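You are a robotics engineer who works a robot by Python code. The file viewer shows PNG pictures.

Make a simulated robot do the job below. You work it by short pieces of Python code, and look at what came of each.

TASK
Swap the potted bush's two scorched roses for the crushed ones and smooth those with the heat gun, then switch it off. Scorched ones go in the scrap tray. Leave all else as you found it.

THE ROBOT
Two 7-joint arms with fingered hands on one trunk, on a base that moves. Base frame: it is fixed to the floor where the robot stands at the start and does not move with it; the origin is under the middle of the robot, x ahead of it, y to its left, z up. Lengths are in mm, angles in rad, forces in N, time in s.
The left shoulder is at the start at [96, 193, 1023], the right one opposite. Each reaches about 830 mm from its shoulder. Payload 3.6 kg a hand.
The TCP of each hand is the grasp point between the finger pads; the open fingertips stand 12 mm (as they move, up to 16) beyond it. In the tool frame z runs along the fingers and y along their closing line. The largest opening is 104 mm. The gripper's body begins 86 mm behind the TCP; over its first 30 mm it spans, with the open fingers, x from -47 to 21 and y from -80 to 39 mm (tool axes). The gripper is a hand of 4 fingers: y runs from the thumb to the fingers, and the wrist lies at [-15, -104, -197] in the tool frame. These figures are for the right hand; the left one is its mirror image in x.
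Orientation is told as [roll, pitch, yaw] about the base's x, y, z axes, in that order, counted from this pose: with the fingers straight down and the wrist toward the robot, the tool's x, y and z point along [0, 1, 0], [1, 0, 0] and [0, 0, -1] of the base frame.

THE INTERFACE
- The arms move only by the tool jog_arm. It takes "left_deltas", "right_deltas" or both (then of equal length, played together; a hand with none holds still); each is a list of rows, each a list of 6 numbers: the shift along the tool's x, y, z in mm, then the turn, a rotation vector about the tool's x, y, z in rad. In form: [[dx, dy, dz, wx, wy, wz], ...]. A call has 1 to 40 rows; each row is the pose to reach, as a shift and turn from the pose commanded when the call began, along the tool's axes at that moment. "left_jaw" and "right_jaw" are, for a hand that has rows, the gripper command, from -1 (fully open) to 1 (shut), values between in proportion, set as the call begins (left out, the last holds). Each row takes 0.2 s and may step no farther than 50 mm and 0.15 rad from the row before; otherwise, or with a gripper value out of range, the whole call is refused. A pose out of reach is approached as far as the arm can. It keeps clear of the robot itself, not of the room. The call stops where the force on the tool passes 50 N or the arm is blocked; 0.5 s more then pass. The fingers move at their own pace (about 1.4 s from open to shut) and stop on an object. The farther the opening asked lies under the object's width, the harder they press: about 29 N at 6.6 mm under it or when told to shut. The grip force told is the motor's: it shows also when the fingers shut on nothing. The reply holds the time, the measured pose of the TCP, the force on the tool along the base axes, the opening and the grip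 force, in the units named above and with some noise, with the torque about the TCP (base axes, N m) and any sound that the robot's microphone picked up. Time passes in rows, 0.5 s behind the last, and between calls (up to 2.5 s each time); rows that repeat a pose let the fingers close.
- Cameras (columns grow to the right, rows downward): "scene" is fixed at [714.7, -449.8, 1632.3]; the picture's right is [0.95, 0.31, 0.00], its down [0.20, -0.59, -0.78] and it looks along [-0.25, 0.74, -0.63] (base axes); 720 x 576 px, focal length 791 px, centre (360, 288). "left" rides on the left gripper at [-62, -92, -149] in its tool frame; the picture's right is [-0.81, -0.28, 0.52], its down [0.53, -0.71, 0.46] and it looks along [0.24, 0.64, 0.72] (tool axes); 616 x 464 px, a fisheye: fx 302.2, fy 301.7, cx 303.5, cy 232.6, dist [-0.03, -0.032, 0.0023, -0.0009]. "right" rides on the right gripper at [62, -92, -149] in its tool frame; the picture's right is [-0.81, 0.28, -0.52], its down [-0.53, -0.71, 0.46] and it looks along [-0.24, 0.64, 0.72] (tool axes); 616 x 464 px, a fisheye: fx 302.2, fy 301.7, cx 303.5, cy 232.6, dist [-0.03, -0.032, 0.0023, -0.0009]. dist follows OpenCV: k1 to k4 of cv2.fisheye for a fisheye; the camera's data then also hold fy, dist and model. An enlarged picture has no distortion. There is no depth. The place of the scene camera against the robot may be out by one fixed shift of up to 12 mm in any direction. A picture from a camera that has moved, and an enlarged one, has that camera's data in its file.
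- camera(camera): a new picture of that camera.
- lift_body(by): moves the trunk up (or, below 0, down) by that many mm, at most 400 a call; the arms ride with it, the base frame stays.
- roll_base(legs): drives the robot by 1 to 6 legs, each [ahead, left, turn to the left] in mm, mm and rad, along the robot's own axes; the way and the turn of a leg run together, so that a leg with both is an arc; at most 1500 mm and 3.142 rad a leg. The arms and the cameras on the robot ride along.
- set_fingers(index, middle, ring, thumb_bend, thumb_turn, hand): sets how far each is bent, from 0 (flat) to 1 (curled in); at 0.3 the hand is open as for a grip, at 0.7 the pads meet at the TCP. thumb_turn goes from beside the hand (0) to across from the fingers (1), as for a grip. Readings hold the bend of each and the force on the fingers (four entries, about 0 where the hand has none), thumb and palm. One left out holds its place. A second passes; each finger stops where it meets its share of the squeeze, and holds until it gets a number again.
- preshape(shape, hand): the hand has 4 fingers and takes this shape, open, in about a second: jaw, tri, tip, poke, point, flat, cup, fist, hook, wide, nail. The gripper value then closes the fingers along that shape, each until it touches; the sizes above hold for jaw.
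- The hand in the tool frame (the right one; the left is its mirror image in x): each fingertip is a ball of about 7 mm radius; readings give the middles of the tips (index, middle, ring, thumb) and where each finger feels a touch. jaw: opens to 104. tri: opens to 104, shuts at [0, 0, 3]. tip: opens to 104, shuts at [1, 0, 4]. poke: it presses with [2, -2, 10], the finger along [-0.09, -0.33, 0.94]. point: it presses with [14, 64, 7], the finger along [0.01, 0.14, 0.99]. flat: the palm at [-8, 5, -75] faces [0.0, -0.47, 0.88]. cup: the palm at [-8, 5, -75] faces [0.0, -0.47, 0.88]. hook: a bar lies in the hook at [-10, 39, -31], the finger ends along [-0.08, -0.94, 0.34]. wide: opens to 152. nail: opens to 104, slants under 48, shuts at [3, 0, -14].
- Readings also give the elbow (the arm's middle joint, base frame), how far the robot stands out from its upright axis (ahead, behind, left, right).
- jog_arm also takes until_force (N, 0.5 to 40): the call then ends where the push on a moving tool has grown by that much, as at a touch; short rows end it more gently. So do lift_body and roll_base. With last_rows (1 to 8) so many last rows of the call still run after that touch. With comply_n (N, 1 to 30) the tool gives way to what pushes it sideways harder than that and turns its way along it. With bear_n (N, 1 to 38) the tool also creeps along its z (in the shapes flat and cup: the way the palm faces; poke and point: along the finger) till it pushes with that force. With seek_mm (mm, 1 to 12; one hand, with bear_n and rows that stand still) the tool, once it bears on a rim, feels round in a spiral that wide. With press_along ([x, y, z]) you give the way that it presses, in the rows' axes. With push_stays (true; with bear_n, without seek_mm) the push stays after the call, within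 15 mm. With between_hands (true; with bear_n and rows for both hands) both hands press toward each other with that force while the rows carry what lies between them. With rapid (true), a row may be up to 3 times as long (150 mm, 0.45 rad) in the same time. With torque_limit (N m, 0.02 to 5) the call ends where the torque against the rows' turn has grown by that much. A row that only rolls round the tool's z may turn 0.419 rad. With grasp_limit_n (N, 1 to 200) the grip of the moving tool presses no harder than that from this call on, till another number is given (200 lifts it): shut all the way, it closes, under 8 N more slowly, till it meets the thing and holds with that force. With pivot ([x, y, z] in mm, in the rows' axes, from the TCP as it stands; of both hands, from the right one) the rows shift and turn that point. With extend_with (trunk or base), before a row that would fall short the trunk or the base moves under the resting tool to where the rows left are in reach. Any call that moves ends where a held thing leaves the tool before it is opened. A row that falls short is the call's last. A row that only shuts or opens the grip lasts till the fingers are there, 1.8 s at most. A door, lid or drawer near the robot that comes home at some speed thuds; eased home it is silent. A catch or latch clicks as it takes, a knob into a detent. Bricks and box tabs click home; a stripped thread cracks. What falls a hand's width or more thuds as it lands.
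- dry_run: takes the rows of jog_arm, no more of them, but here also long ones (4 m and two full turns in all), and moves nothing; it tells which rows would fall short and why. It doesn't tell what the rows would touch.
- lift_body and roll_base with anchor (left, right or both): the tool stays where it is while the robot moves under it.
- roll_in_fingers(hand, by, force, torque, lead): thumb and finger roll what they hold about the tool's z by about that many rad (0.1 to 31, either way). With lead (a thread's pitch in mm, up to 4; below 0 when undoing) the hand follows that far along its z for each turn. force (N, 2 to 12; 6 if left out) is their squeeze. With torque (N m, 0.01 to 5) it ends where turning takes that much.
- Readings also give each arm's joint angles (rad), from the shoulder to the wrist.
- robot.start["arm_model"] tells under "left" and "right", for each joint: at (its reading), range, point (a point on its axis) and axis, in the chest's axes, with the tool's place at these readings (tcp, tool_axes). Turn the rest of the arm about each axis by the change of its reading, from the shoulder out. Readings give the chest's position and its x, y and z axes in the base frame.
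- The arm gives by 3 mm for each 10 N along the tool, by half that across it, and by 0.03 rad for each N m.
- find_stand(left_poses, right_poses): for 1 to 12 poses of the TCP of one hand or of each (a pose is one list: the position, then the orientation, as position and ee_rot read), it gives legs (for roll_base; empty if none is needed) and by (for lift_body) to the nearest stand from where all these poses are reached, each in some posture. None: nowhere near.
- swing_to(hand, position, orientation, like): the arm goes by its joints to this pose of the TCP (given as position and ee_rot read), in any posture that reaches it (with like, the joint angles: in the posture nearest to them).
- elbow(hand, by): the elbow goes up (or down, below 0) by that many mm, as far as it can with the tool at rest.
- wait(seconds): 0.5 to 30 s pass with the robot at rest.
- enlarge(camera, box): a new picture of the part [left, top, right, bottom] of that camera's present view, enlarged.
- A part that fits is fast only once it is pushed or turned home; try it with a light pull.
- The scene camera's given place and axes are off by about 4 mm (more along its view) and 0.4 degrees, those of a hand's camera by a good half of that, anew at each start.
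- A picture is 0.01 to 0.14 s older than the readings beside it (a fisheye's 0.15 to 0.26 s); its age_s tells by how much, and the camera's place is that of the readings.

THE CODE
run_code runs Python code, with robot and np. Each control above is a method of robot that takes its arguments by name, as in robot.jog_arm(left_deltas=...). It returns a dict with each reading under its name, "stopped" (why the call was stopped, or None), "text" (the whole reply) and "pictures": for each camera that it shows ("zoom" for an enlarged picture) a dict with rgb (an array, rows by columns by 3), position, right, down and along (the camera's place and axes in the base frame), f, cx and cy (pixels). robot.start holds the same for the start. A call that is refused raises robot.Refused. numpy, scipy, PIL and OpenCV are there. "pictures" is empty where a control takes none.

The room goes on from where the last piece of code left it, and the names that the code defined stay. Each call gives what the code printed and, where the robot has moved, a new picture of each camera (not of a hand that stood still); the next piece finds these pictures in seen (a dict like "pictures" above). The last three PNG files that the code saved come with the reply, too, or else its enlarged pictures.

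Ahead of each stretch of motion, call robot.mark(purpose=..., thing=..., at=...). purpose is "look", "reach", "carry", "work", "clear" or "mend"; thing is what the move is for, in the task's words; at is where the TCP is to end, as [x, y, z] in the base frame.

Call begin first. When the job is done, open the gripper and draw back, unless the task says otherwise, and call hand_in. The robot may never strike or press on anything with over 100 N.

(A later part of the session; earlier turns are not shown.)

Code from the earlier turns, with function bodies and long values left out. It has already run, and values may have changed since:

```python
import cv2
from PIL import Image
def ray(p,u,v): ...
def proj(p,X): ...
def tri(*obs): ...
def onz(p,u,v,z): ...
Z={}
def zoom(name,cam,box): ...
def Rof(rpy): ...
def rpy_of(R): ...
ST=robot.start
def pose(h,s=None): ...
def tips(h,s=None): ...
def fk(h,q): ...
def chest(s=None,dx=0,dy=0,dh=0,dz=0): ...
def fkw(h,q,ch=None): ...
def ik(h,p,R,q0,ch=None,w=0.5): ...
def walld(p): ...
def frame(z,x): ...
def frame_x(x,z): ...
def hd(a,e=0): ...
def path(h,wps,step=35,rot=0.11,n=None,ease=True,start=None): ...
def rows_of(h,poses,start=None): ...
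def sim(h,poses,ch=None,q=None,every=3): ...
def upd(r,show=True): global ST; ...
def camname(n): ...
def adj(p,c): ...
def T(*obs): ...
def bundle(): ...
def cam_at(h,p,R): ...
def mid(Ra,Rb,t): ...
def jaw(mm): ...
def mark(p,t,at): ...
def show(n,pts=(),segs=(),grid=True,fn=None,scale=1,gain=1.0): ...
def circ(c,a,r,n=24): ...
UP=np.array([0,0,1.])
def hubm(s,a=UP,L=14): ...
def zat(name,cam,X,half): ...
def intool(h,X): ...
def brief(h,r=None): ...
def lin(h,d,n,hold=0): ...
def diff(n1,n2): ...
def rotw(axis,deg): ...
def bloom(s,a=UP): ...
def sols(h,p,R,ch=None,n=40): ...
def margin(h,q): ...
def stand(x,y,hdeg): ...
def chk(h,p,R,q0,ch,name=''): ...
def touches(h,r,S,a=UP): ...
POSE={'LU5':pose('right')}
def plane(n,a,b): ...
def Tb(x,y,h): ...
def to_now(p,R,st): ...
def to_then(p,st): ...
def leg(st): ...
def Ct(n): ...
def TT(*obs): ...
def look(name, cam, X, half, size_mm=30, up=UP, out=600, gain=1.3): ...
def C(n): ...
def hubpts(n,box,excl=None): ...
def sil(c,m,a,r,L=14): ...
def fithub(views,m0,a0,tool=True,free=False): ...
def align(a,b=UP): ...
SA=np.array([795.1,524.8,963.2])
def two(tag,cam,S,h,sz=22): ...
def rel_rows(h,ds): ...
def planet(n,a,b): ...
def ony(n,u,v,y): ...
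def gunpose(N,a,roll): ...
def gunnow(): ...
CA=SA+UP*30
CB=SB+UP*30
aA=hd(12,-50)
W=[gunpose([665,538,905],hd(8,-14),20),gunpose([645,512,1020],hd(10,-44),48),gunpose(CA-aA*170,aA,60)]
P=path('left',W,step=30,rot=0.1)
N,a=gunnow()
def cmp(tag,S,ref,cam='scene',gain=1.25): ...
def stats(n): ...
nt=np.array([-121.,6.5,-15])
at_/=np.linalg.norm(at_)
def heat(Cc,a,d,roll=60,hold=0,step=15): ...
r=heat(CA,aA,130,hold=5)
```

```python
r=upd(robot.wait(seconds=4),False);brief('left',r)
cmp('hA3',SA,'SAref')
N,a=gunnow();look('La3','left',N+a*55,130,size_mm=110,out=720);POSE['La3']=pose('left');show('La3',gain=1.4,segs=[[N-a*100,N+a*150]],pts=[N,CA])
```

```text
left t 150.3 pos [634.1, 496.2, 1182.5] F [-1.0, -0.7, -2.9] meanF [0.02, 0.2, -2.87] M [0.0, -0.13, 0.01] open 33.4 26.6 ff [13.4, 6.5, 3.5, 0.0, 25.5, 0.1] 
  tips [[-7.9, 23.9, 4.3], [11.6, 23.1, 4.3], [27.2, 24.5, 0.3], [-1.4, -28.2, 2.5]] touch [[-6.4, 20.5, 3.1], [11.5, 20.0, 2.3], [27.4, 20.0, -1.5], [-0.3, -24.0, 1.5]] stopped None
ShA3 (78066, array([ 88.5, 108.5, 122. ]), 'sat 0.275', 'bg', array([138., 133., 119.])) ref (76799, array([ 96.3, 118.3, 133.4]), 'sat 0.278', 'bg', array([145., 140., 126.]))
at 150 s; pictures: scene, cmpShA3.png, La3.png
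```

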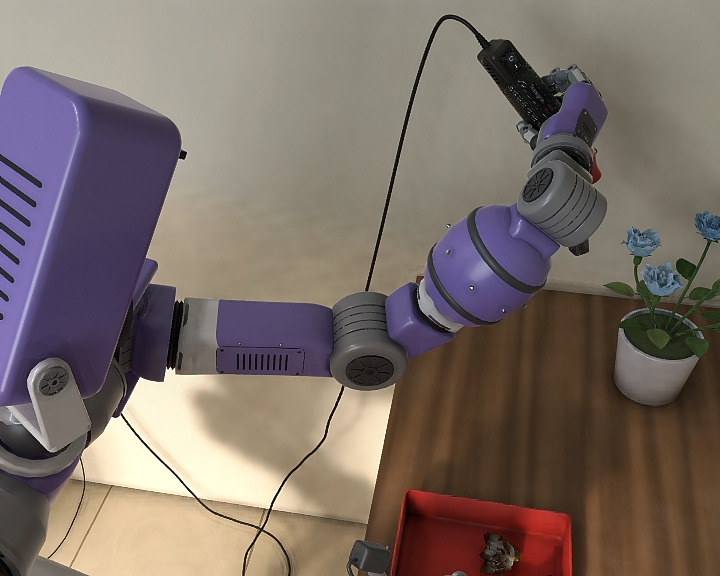

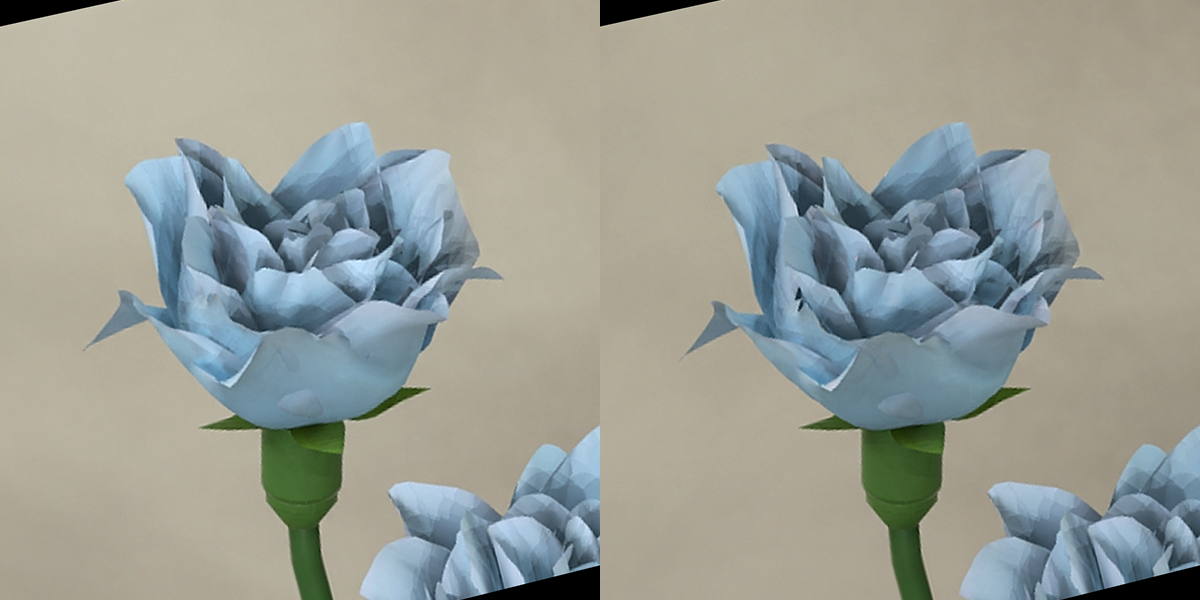

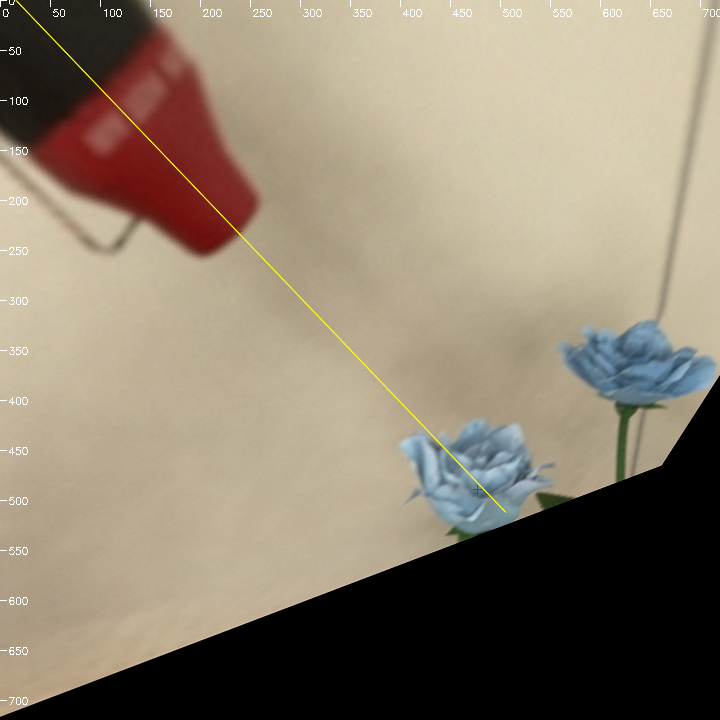

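```python
for Cc,hdg,roll in ((CA,12,95),(CA,12,110),(CB,12,110),(CB,-10,90)):
    a=hd(hdg,-77);w=gunpose(Cc-a*118,a,roll);print(np.round(w[0]));chk('left',*w,ST['left_joint angles'],chest(),'steep')
aA=hd(12,-77)
P=path('left',[gunpose(CA-hd(12,-64)*126,hd(12,-64),80),gunpose(CA-aA*118,aA,100)],step=15,rot=0.09)
print(len(P));sim('left',P);print(robot.dry_run(left_deltas=rows_of('left',P))['text'])
for p,R in P[::2]:
    N=p+R@nt;a=R@at_;w=CA-N;print(np.round(N),'axial %.0f off %.0f'%(w@a,np.linalg.norm(w-a*(w@a))),'rear',np.round(N-a*232))
```

```text
[ 739.  517. 1227.]
   steep left e0.0 m0.77 [ 1.98  0.36 -0.16  1.2  -0.73 -1.03 -0.9 ] el [475. 268. 984.] wr [ 663.  309. 1200.] wall [363. 349.]
[ 740.  518. 1227.]
   steep left e0.0 m0.99 [ 1.88  0.59 -0.24  1.41 -0.28 -0.96 -0.99] el [432. 322. 965.] wr [ 614.  337. 1190.] wall [304. 314.]
[ 766.  416. 1242.]
   steep left e0.0 m0.75 [ 1.92  0.35 -0.28  1.46 -0.49 -1.12 -1.  ] el [476. 261. 968.] wr [ 639.  235. 1205.] wall [370. 418.]
[ 765.  436. 1241.]
   steep left e0.0 m0.77 [ 1.95  0.37 -0.22  1.44 -0.39 -1.12 -1.03] el [474. 267. 976.] wr [ 631.  259. 1219.] wall [364. 393.]
11
0 e0.0 [ 1.96  0.24 -0.09  1.17 -1.35 -1.41 -0.32] elb [490. 235. 978.] wr [ 684.  278. 1188.] wall [398. 382.]
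3 e0.0 [ 1.94  0.26 -0.1   1.22 -1.23 -1.26 -0.48] elb [486. 241. 972.] wr [ 676.  279. 1187.] wall [392. 380.]
6 e0.0 [ 1.92  0.3  -0.09  1.28 -0.97 -1.09 -0.73] elb [479. 253. 965.] wr [ 660.  292. 1188.] wall [379. 365.]
9 e0.0 [ 1.92  0.35 -0.08  1.29 -0.7  -0.99 -0.96] elb [473. 266. 969.] wr [ 648.  311. 1195.] wall [365. 344.]
10 e0.0 [ 1.93  0.37 -0.08  1.29 -0.63 -0.97 -1.01] elb [471. 270. 970.] wr [ 646.  317. 1196.] wall [361. 338.]
every row is in reach
left fingertips at the last pose, as now bent (base frame): [[764.0, 523.0, 1225.0], [761.0, 520.0, 1242.0], [759.0, 514.0, 1258.0], [712.0, 519.0, 1221.0]]
[ 718.  510. 1095.] axial 128 off 2 rear [ 577.  482. 1277.]
[ 727.  510. 1101.] axial 128 off 3 rear [ 600.  486. 1293.]
[ 738.  512. 1106.] axial 127 off 1 rear [ 632.  491. 1311.]
[ 751.  514. 1108.] axial 123 off 3 rear [ 667.  498. 1324.]
[ 761.  516. 1109.] axial 121 off 2 rear [ 696.  504. 1331.]
[ 769.  519. 1108.] axial 118 off 0 rear [ 718.  508. 1334.]
at 150 s; pictures: scene
```

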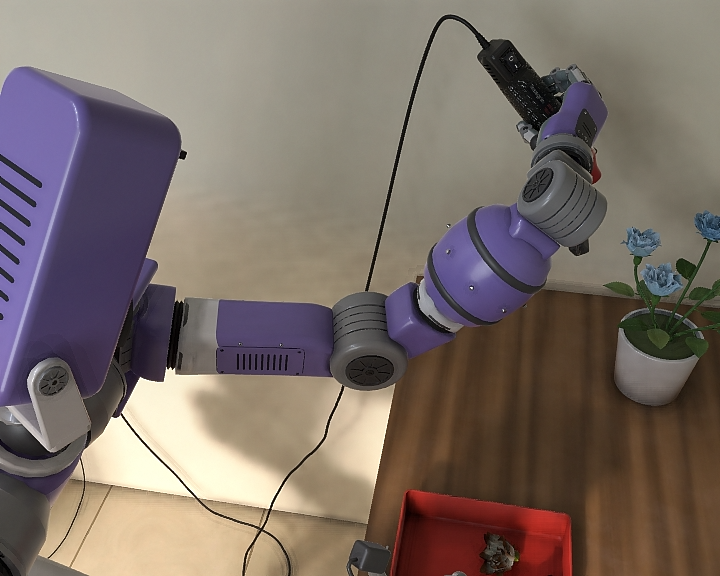

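```python
mark('work','crushed rose',P[-1][0])
r=upd(robot.jog_arm(left_deltas=rows_of('left',P+[P[-1]]*5)),False);brief('left',r)
cmp('hA4',SA,'ShA3')
N,a=gunnow();v=CA-N;print('axial %.0f off %.1f'%(v@a,np.linalg.norm(v-a*(v@a))))
look('La4','left',N+a*55,130,size_mm=110,out=720);POSE['La4']=pose('left');show('La4',gain=1.4,segs=[[N-a*100,N+a*150]],pts=[N,CA])
look('Sa4','scene',N+a*20,110,size_mm=150,out=720);POSE['Sa4']=pose('left');show('Sa4',gain=1.4,segs=[[N-a*130,N+a*150]],pts=[N,CA])
```

```text
left t 153.6 pos [739.5, 517.1, 1227.0] F [-0.4, -0.6, -3.1] meanF [0.18, 0.04, -2.9] M [-0.03, -0.12, 0.01] open 34.1 25.9 ff [13.6, 7.3, 3.3, 0.0, 25.3, 0.1] 
  tips [[-5.0, 25.1, 3.7], [9.3, 23.8, 2.5], [28.0, 24.2, 0.7], [-1.4, -28.2, 2.5]] touch [[-5.3, 20.5, 3.3], [9.8, 19.8, 2.0], [27.2, 19.4, -0.6], [-1.1, -23.6, 2.0]] stopped None
ShA4 (79156, array([ 91.4, 112.3, 126.6]), 'sat 0.277', 'bg', array([140., 134., 120.])) ref (78066, array([ 88.5, 108.5, 122. ]), 'sat 0.275', 'bg', array([138., 133., 119.]))
axial 118 off 1.3
at 154 s; pictures: scene, left, cmpShA4.png, La4.png, Sa4.png
```

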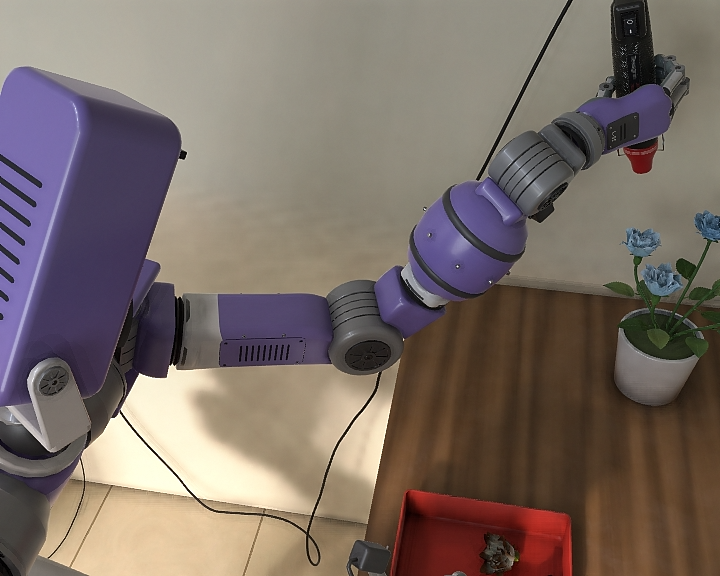

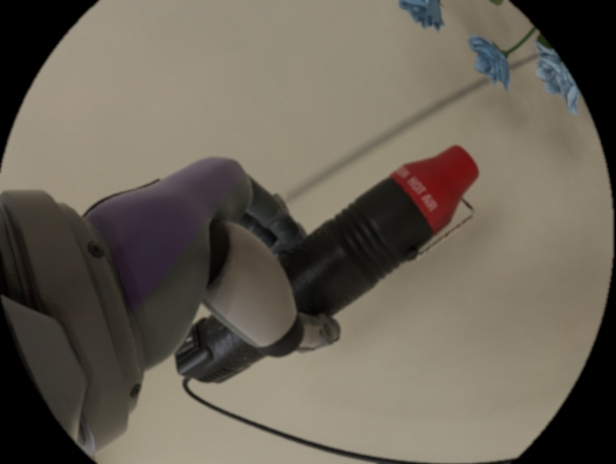

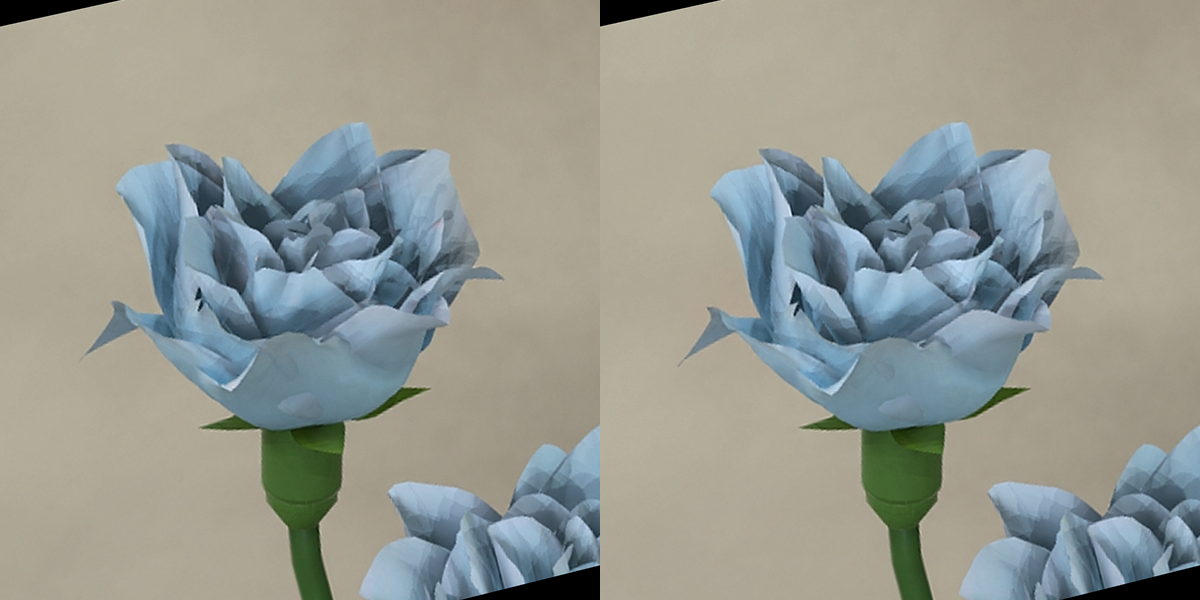

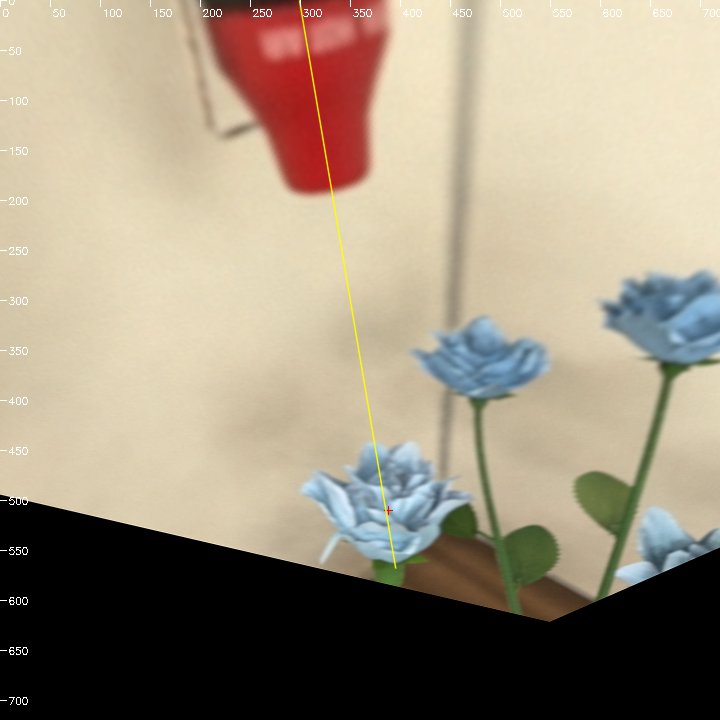

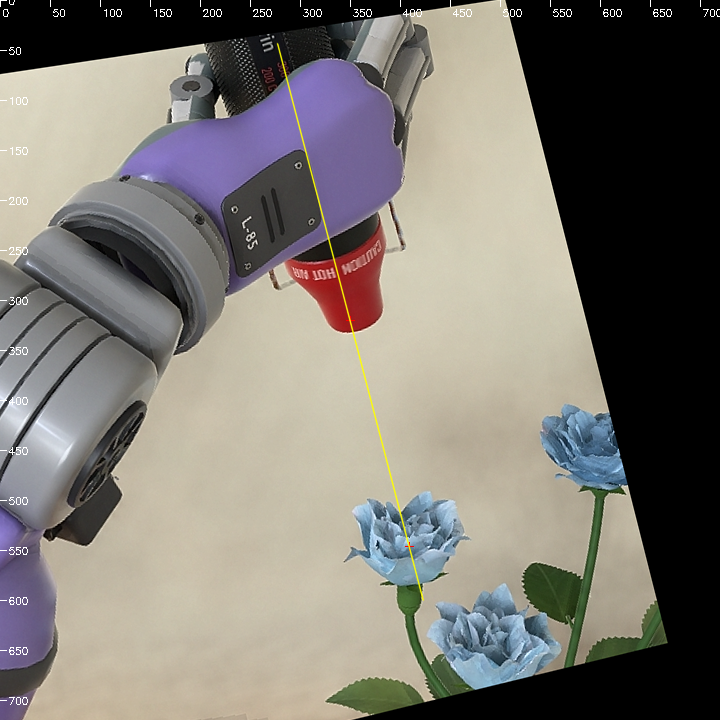

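```python
r=upd(robot.wait(seconds=4),False)
cmp('hA5',SA,'ShA4')
def dif(n1,n2):
    a=Z[n1]['rgb'].astype(float);b=Z[n2]['rgb'].astype(float);b*=a.mean()/b.mean()
    Image.fromarray(np.clip(np.dstack([a[...,0],b[...,0],b[...,0]])*1.4,0,255).astype(np.uint8)).save('d.png')
dif('ShA4','ShA5')
```

```text
ShA5 (79551, array([ 91.6, 112.4, 126.7]), 'sat 0.277', 'bg', array([140., 134., 120.])) ref (79156, array([ 91.4, 112.3, 126.6]), 'sat 0.277', 'bg', array([140., 134., 120.]))
at 158 s; pictures: scene, cmpShA5.png, d.png
```

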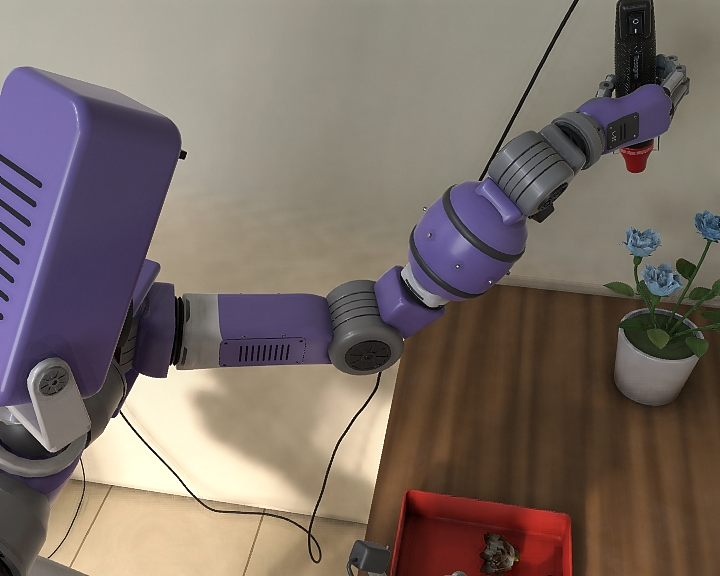

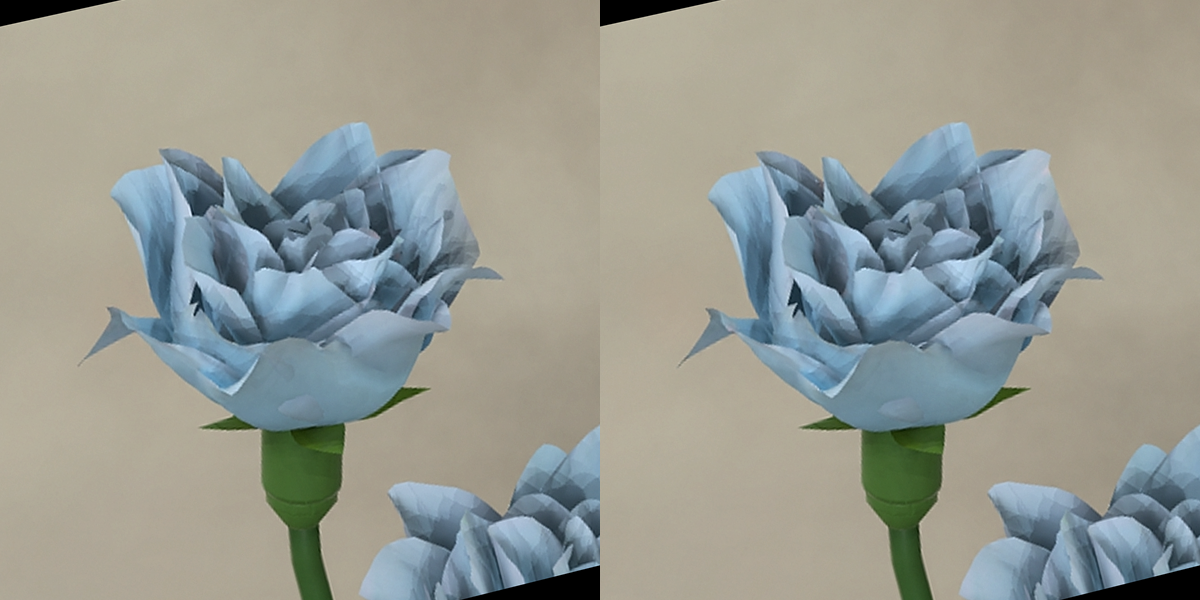

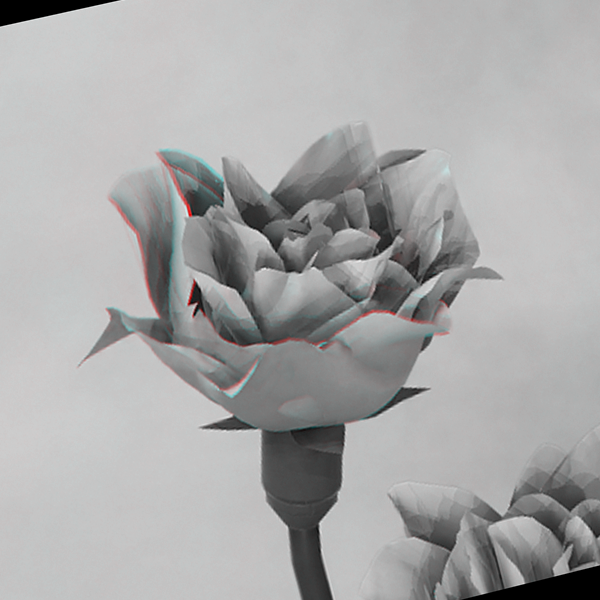

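```python
brief('left',r)
N,a=gunnow()
look('La5','left',N+a*55,130,size_mm=110,out=720);POSE['La5']=pose('left');show('La5',gain=1.4,segs=[[N-a*100,N+a*150]],pts=[N,CA])
look('Sa5','scene',N-a*50,130,size_mm=190,out=720);POSE['Sa5']=pose('left');show('Sa5',gain=1.6,segs=[[N-a*230,N+a*150]],pts=[N,CA])
look('Lh5','left',N-a*100,230,size_mm=150,out=720);POSE['Lh5']=pose('left');show('Lh5',gain=1.6,segs=[[N-a*230,N+a*150]],pts=[N,CA])
```

```text
left t 157.8 pos [739.6, 517.0, 1227.0] F [-0.2, 0.7, -3.7] meanF [-0.17, -0.17, -3.07] M [-0.03, -0.1, 0.02] open 33.0 25.4 ff [12.9, 6.2, 4.7, 0.0, 25.0, 0.0] 
  tips [[-7.0, 23.5, 4.1], [9.7, 24.7, 4.4], [27.1, 25.8, 0.6], [1.2, -28.3, 3.6]] touch [[-6.9, 19.7, 2.6], [10.3, 19.5, 1.8], [27.5, 20.2, -1.2], [0.2, -22.7, 2.6]] stopped None
at 158 s; pictures: La5.png, Sa5.png, Lh5.png
```

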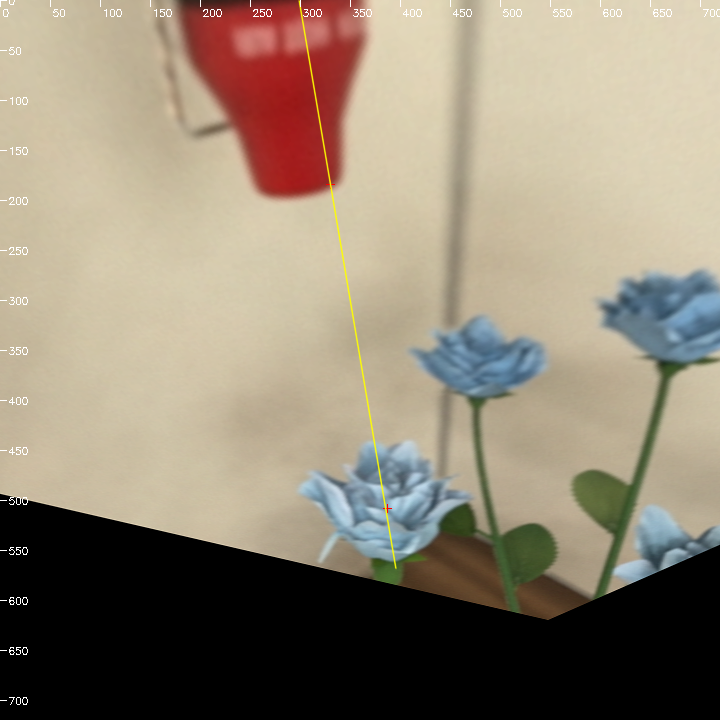

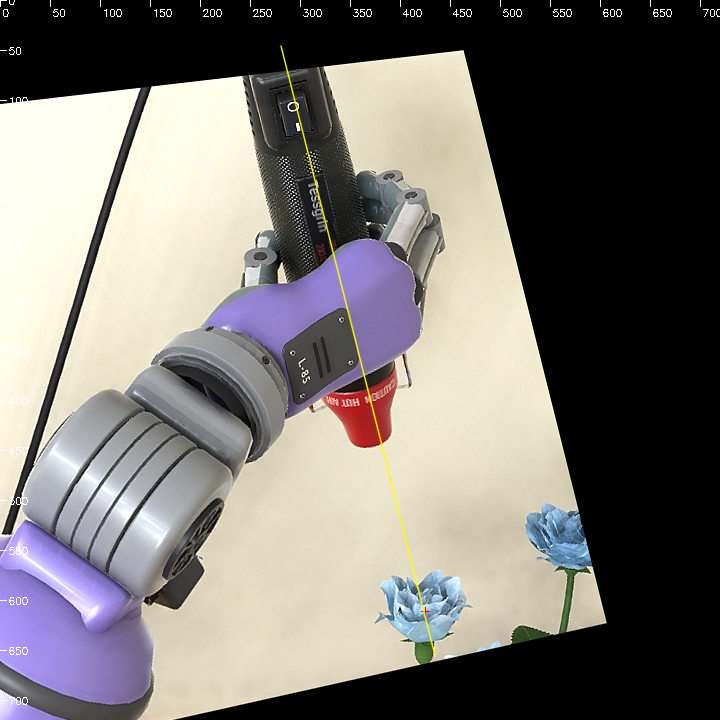

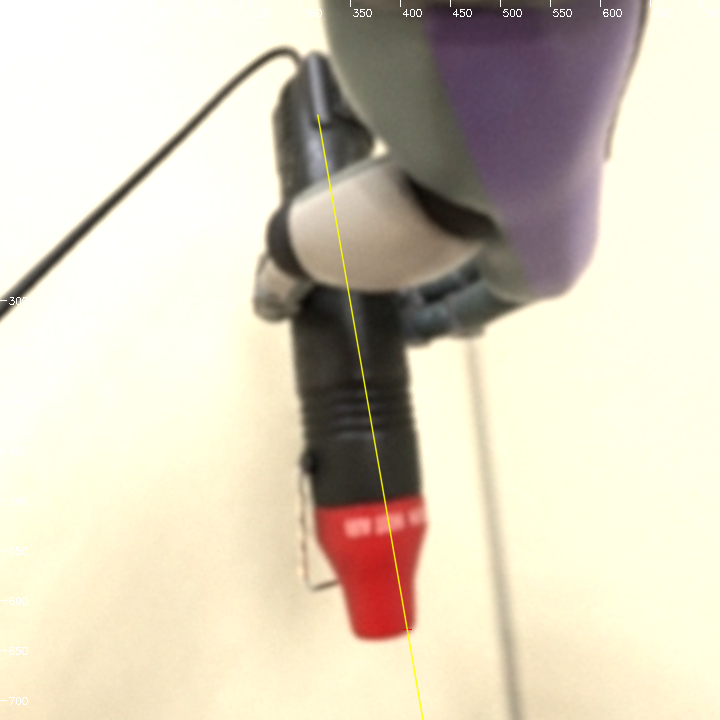

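```python
PIV=np.array([2,-1.7,-4.5])
def track(verbose=True):
    global nt,at_
    N,a=gunnow();obs=[]
    for cam,half in (('left',75),('scene',45)):
        n=cam[0].upper()+'trk';look(n,cam,N-a*15,half,size_mm=45,up=-a,out=360);POSE[n]=pose('left')
        im=Z[n]['rgb'].astype(float);m=((im[...,0]>1.7*im[...,1])&(im[...,0]>1.6*im[...,2])&(im[...,0]>35)).astype(np.uint8)
        k,lab,st,_=cv2.connectedComponentsWithStats(m)
        if k<2: continue
        m=lab==1+np.argmax(st[1:,4]);ys=np.where(m.any(1))[0];y1=ys.max()
        rows=[y for y in range(y1-52,y1-24)];xs=np.array([(np.where(m[y])[0].min(),np.where(m[y])[0].max()) for y in rows if m[y].any()])
        wdt=np.mean(xs[:,1]-xs[:,0])/4
        c=Z[n];sn=abs(c['along']@a)
        obs.append((n,xs.mean(),y1-11.5*sn*4,wdt))
    good=[o for o in obs if 22<o[3]<33]
    if len(good)==2:
        X,e=TT(*[o[:3] for o in good]);v=X-PIV;at_=v/np.linalg.norm(v);nt=PIV+at_*123.5
    else: X,e=None,None
    if verbose: print('track',[(o[0],round(o[1]),round(o[2]),round(o[3],1)) for o in obs],X,e,'nt',nt)
def aim(Cc):
    N,a=gunnow();v=Cc-N;o=v-a*(v@a);print('axial %.0f miss'%(v@a),np.round(-o,1))
track();aim(CA)
Image.fromarray(np.hstack([Z['Ltrk']['rgb'],Z['Strk']['rgb']])).save('t.png')
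```

```text
track [('Ltrk', 148, 236, np.float64(24.0)), ('Strk', 162, 222, np.float64(22.6))] [-122.805    1.796   -7.984] [0.5, 0.5] nt [-121.404    1.757   -7.945]
axial 118 miss [-6.5 14.5  0.3]
at 158 s; pictures: t.png
```

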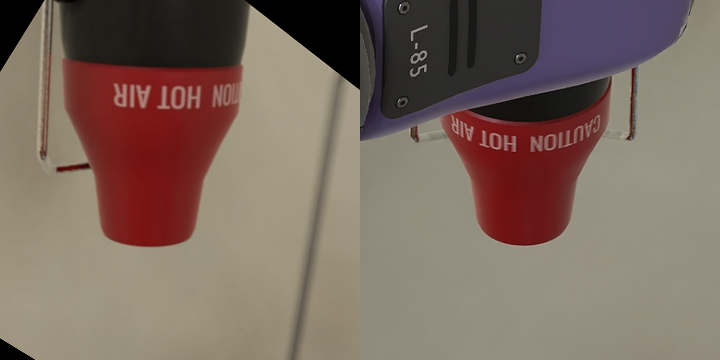

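```python
def heat(Cc,a,d,roll=100,hold=0,step=15,**kw):
    w=gunpose(Cc-a*d,a,roll);P=path('left',[w],step=step,rot=0.08);P=P+[P[-1]]*hold
    mark('work','crushed rose',w[0]);r=upd(robot.jog_arm(left_deltas=rows_of('left',P),**kw),False);brief('left',r);return r
aA=hd(12,-79)
r=heat(CA,aA,100,hold=9,grasp_limit_n=200)
track();aim(CA);cmp('hA6',SA,'ShA5');dif('ShA5','ShA6')
```

```text
left t 160.5 pos [755.2, 520.5, 1212.5] F [-0.6, 0.0, -2.2] meanF [-0.17, 0.04, -2.99] M [-0.03, -0.04, 0.02] open 33.2 29.2 ff [16.0, 6.8, 3.3, 0.0, 27.3, 0.1] 
  tips [[-4.7, 24.9, 4.2], [11.6, 23.4, 3.9], [27.6, 25.0, -0.2], [0.3, -27.2, 3.1]] touch [[-5.3, 21.8, 3.5], [10.7, 19.9, 2.2], [27.0, 19.9, -0.8], [-0.1, -23.5, 1.8]] stopped None
track [('Ltrk', 212, 245, np.float64(23.8)), ('Strk', 217, 247, np.float64(23.3))] [-124.824   11.179   -9.052] [0.1, 0.1] nt [-120.79    10.769   -8.907]
axial 101 miss [16.  -2.9  4.2]
ShA6 (80341, array([ 91.3, 112.2, 126.5]), 'sat 0.278', 'bg', array([139., 134., 120.])) ref (79551, array([ 91.6, 112.4, 126.7]), 'sat 0.277', 'bg', array([140., 134., 120.]))
at 161 s; pictures: scene, left, cmpShA6.png, d.png
```

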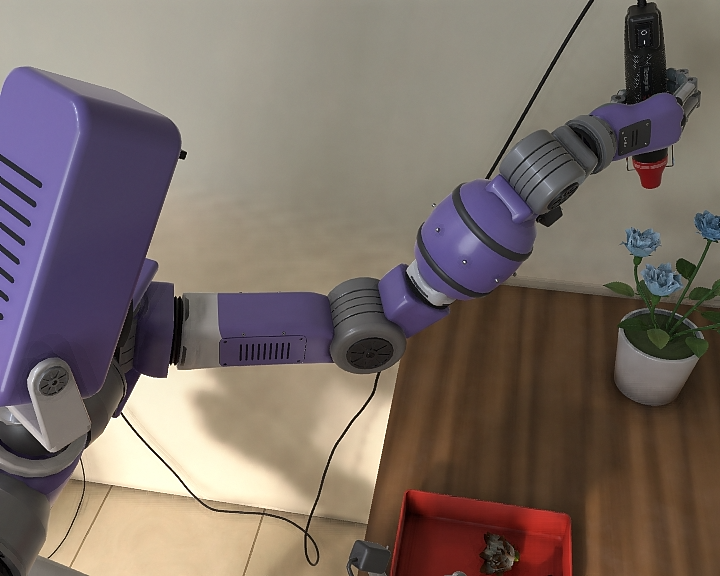

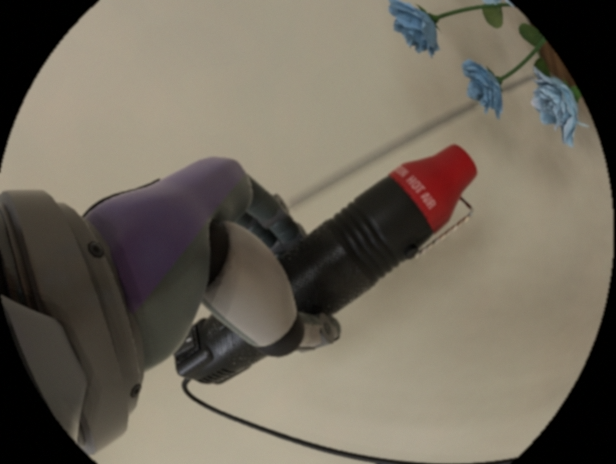

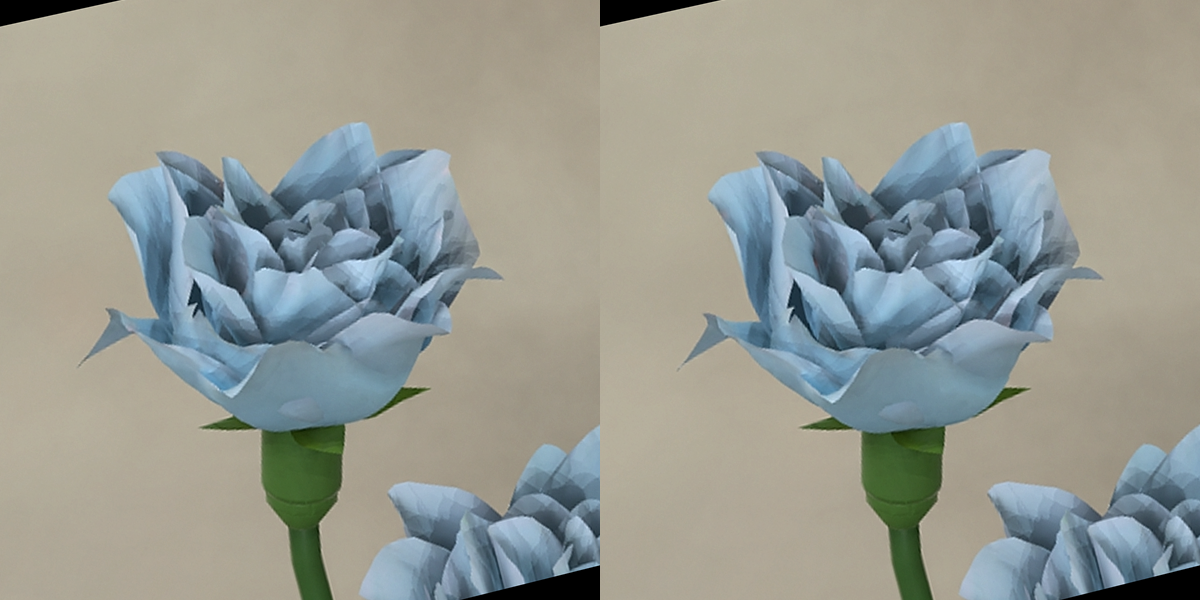

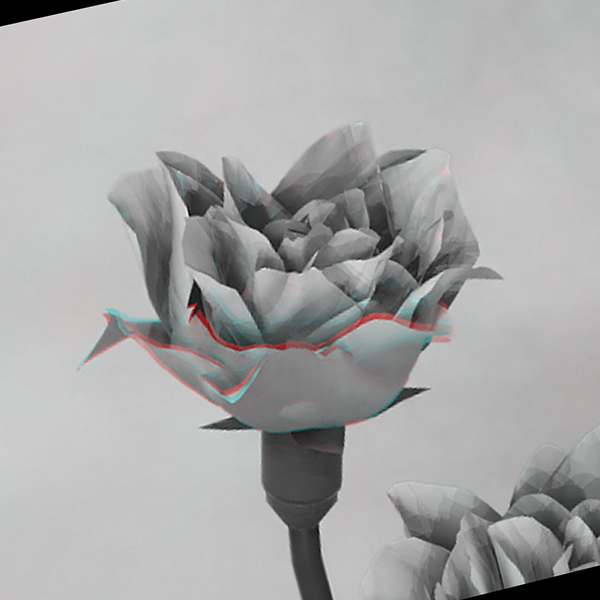

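```python
for i in range(3):
    r=upd(robot.wait(seconds=1),False);track(False);print(ST['time_s'],nt,ST['left_finger forces'],end=' ');aim(CA)
cmp('hA7',SA,'ShA6');dif('ShA6','ShA7');cmp('hA7',SA,'RAref','right')
```

```text
162.1 [-120.757   10.932   -9.349] [15.8, 6.9, 3.3, 0.0, 27.4, 0.0] axial 101 miss [16.3 -3.8  4.3]
163.1 [-121.027    7.487  -10.173] [15.6, 7.1, 4.3, 0.0, 28.4, 0.0] axial 101 miss [10.3 -5.5  2.4]
164.1 [-121.039    7.272  -10.249] [15.7, 7.0, 4.3, 0.1, 28.5, 0.1] axial 101 miss [10.  -5.6  2.3]
ShA7 (81518, array([ 91. , 111.9, 126.4]), 'sat 0.280', 'bg', array([139., 134., 120.])) ref (80341, array([ 91.3, 112.2, 126.5]), 'sat 0.278', 'bg', array([139., 134., 120.]))
RhA7 (66013, array([ 97.4, 111.6, 121. ]), 'sat 0.195', 'bg', array([144., 132., 115.])) ref (64388, array([ 99.6, 114.9, 125.1]), 'sat 0.204', 'bg', array([151., 139., 122.]))
at 164 s; pictures: scene, cmpShA7.png, d.png, cmpRhA7.png
```

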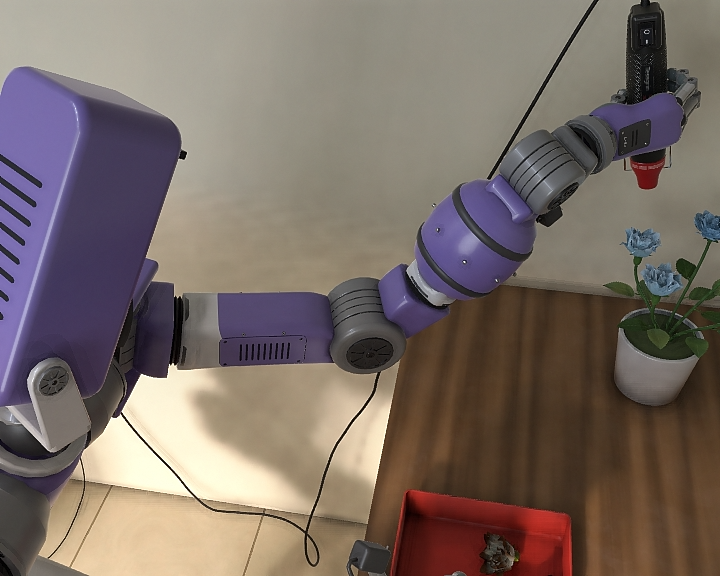

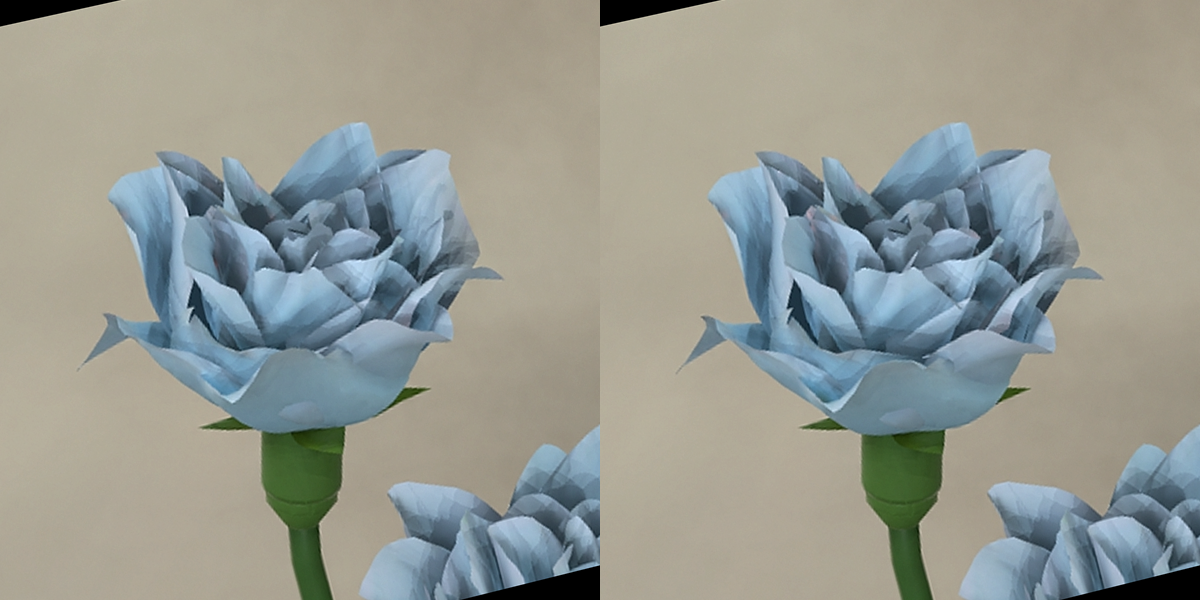

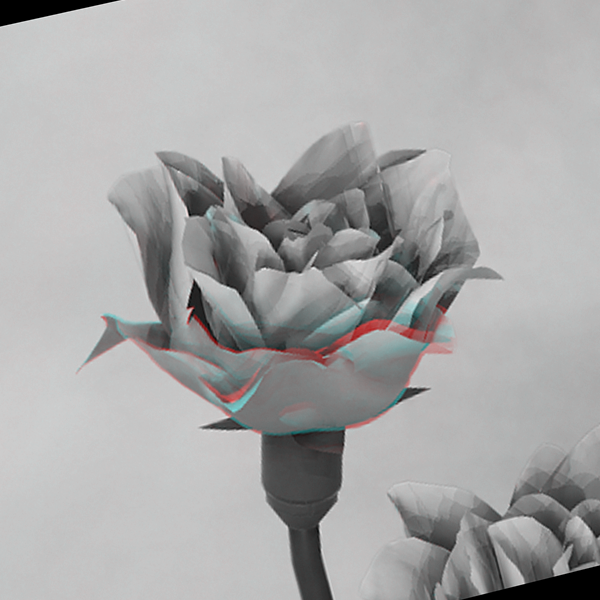

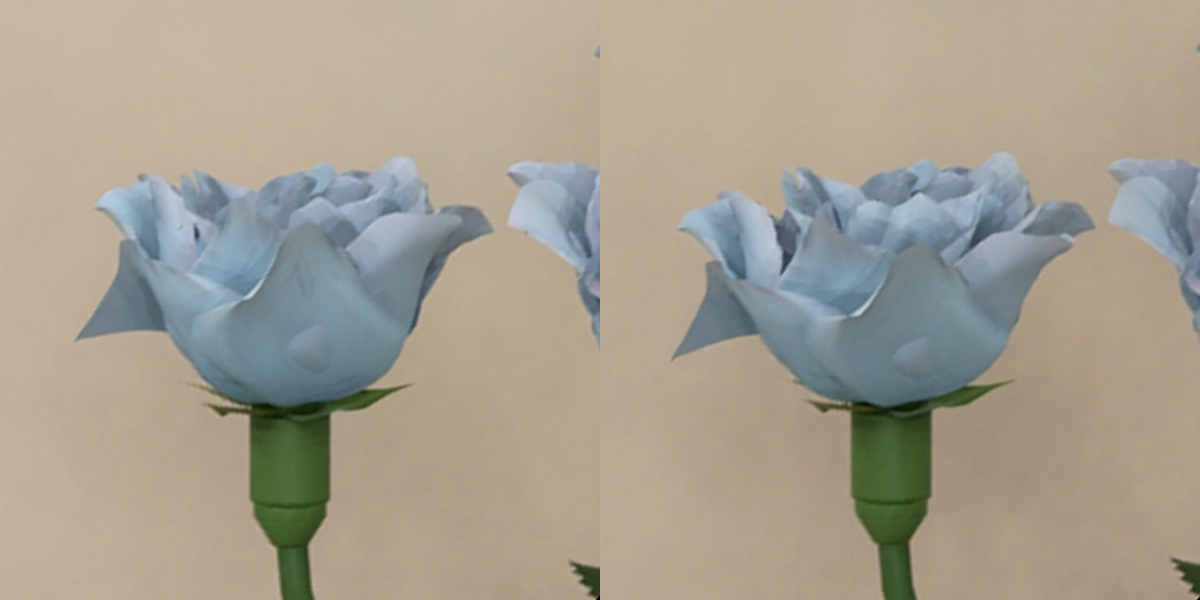

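```python
def sweep(Cc,a,d,az0,az1,rad,n,roll=100,hold=0):
    P=[gunpose(Cc+hd(az)*rad-a*d,a,roll) for az in np.linspace(az0,az1,n)]
    P=path('left',[P[0]],step=14,rot=0.08)+P[1:]+[P[-1]]*hold
    mark('work','crushed rose',P[-1][0]);r=upd(robot.jog_arm(left_deltas=rows_of('left',P[:40])),False);brief('left',r);return r
r=sweep(CA,aA,100,290,160,15,26,hold=6)
track();aim(CA);cmp('hA8',SA,'ShA7');dif('ShA7','ShA8')
```

```text
left t 170.7 pos [740.5, 525.8, 1209.5] F [-0.4, 0.5, -2.7] meanF [-0.17, -0.04, -3.16] M [-0.01, -0.02, 0.04] open 32.7 28.8 ff [15.4, 7.8, 3.7, 0.0, 28.2, 0.1] 
  tips [[-5.9, 25.1, 4.6], [11.6, 23.4, 3.9], [27.2, 25.5, -0.3], [0.3, -27.5, 3.4]] touch [[-6.6, 20.7, 3.2], [10.3, 19.9, 2.0], [26.6, 19.8, -1.0], [0.3, -22.9, 2.3]] stopped None
track [('Ltrk', 188, 235, np.float64(24.0)), ('Strk', 187, 237, np.float64(23.1))] [-120.673    8.838  -12.21 ] [0.7, 0.7] nt [-120.806    8.85   -12.219]
axial 101 miss [-11.8   3.4  -2.3]
ShA8 (82199, array([ 91. , 112. , 126.6]), 'sat 0.281', 'bg', array([139., 134., 120.])) ref (81518, array([ 91. , 111.9, 126.4]), 'sat 0.280', 'bg', array([139., 134., 120.]))
at 171 s; pictures: scene, left, cmpShA8.png, d.png
```

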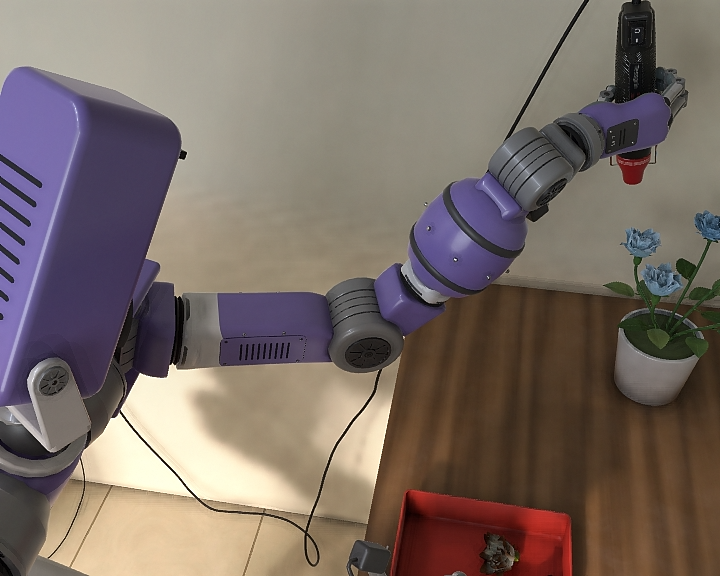

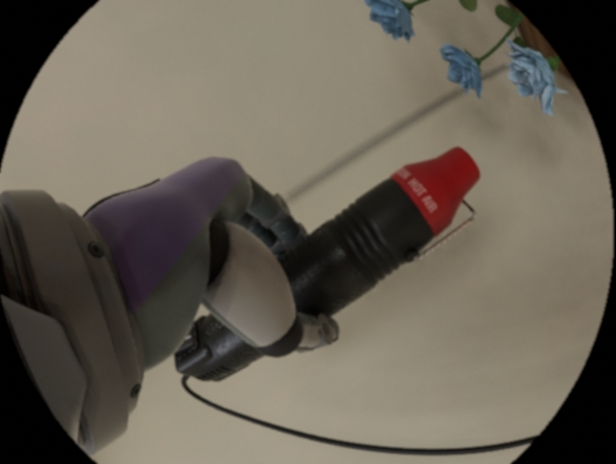

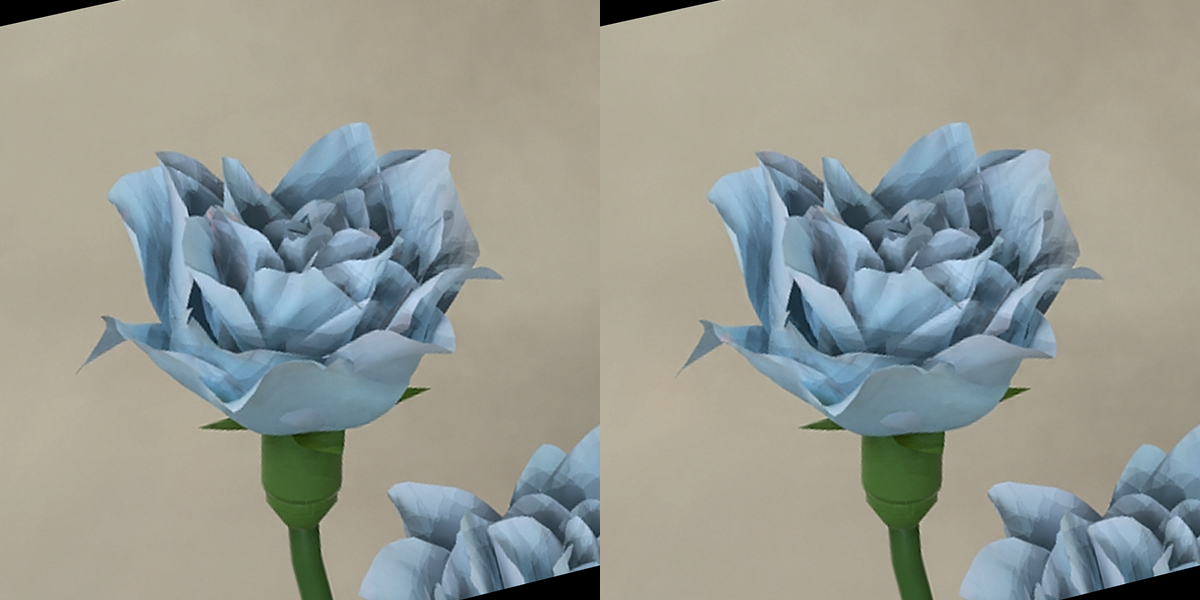

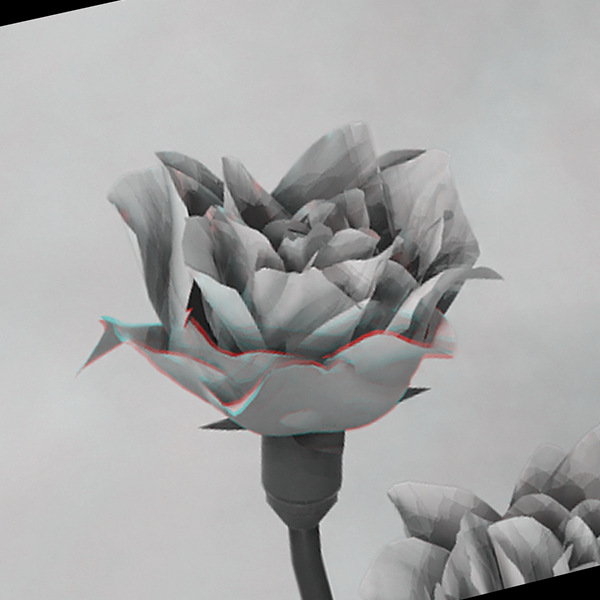

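```python
r=sweep(CA,aA,99,150,-30,14,37,hold=2)
track();aim(CA);cmp('hA9',SA,'ShA8');dif('ShA8','ShA9')
```

```text
left t 178.6 pos [768.3, 512.7, 1211.1] F [-0.4, 0.6, -3.1] meanF [-0.35, 0.09, -3.23] M [0.0, -0.08, 0.03] open 32.7 28.8 ff [15.3, 7.7, 3.7, 0.0, 28.0, 0.1] 
  tips [[-5.9, 25.1, 4.6], [11.6, 23.4, 3.9], [27.2, 25.5, -0.3], [0.3, -27.5, 3.4]] touch [[-5.9, 21.4, 3.7], [10.8, 20.0, 1.6], [26.9, 19.2, -0.6], [0.1, -22.9, 2.0]] stopped None
track [('Ltrk', 172, 242, np.float64(24.0)), ('Strk', 178, 234, np.float64(23.0))] [-123.01     8.363  -10.123] [0.3, 0.3] nt [-120.978    8.199  -10.032]
axial 98 miss [12.3 -5.8  2. ]
ShA9 (81550, array([ 90. , 110.6, 125. ]), 'sat 0.280', 'bg', array([139., 133., 119.])) ref (82199, array([ 91. , 112. , 126.6]), 'sat 0.281', 'bg', array([139., 134., 120.]))
at 179 s; pictures: scene, left, cmpShA9.png, d.png
```

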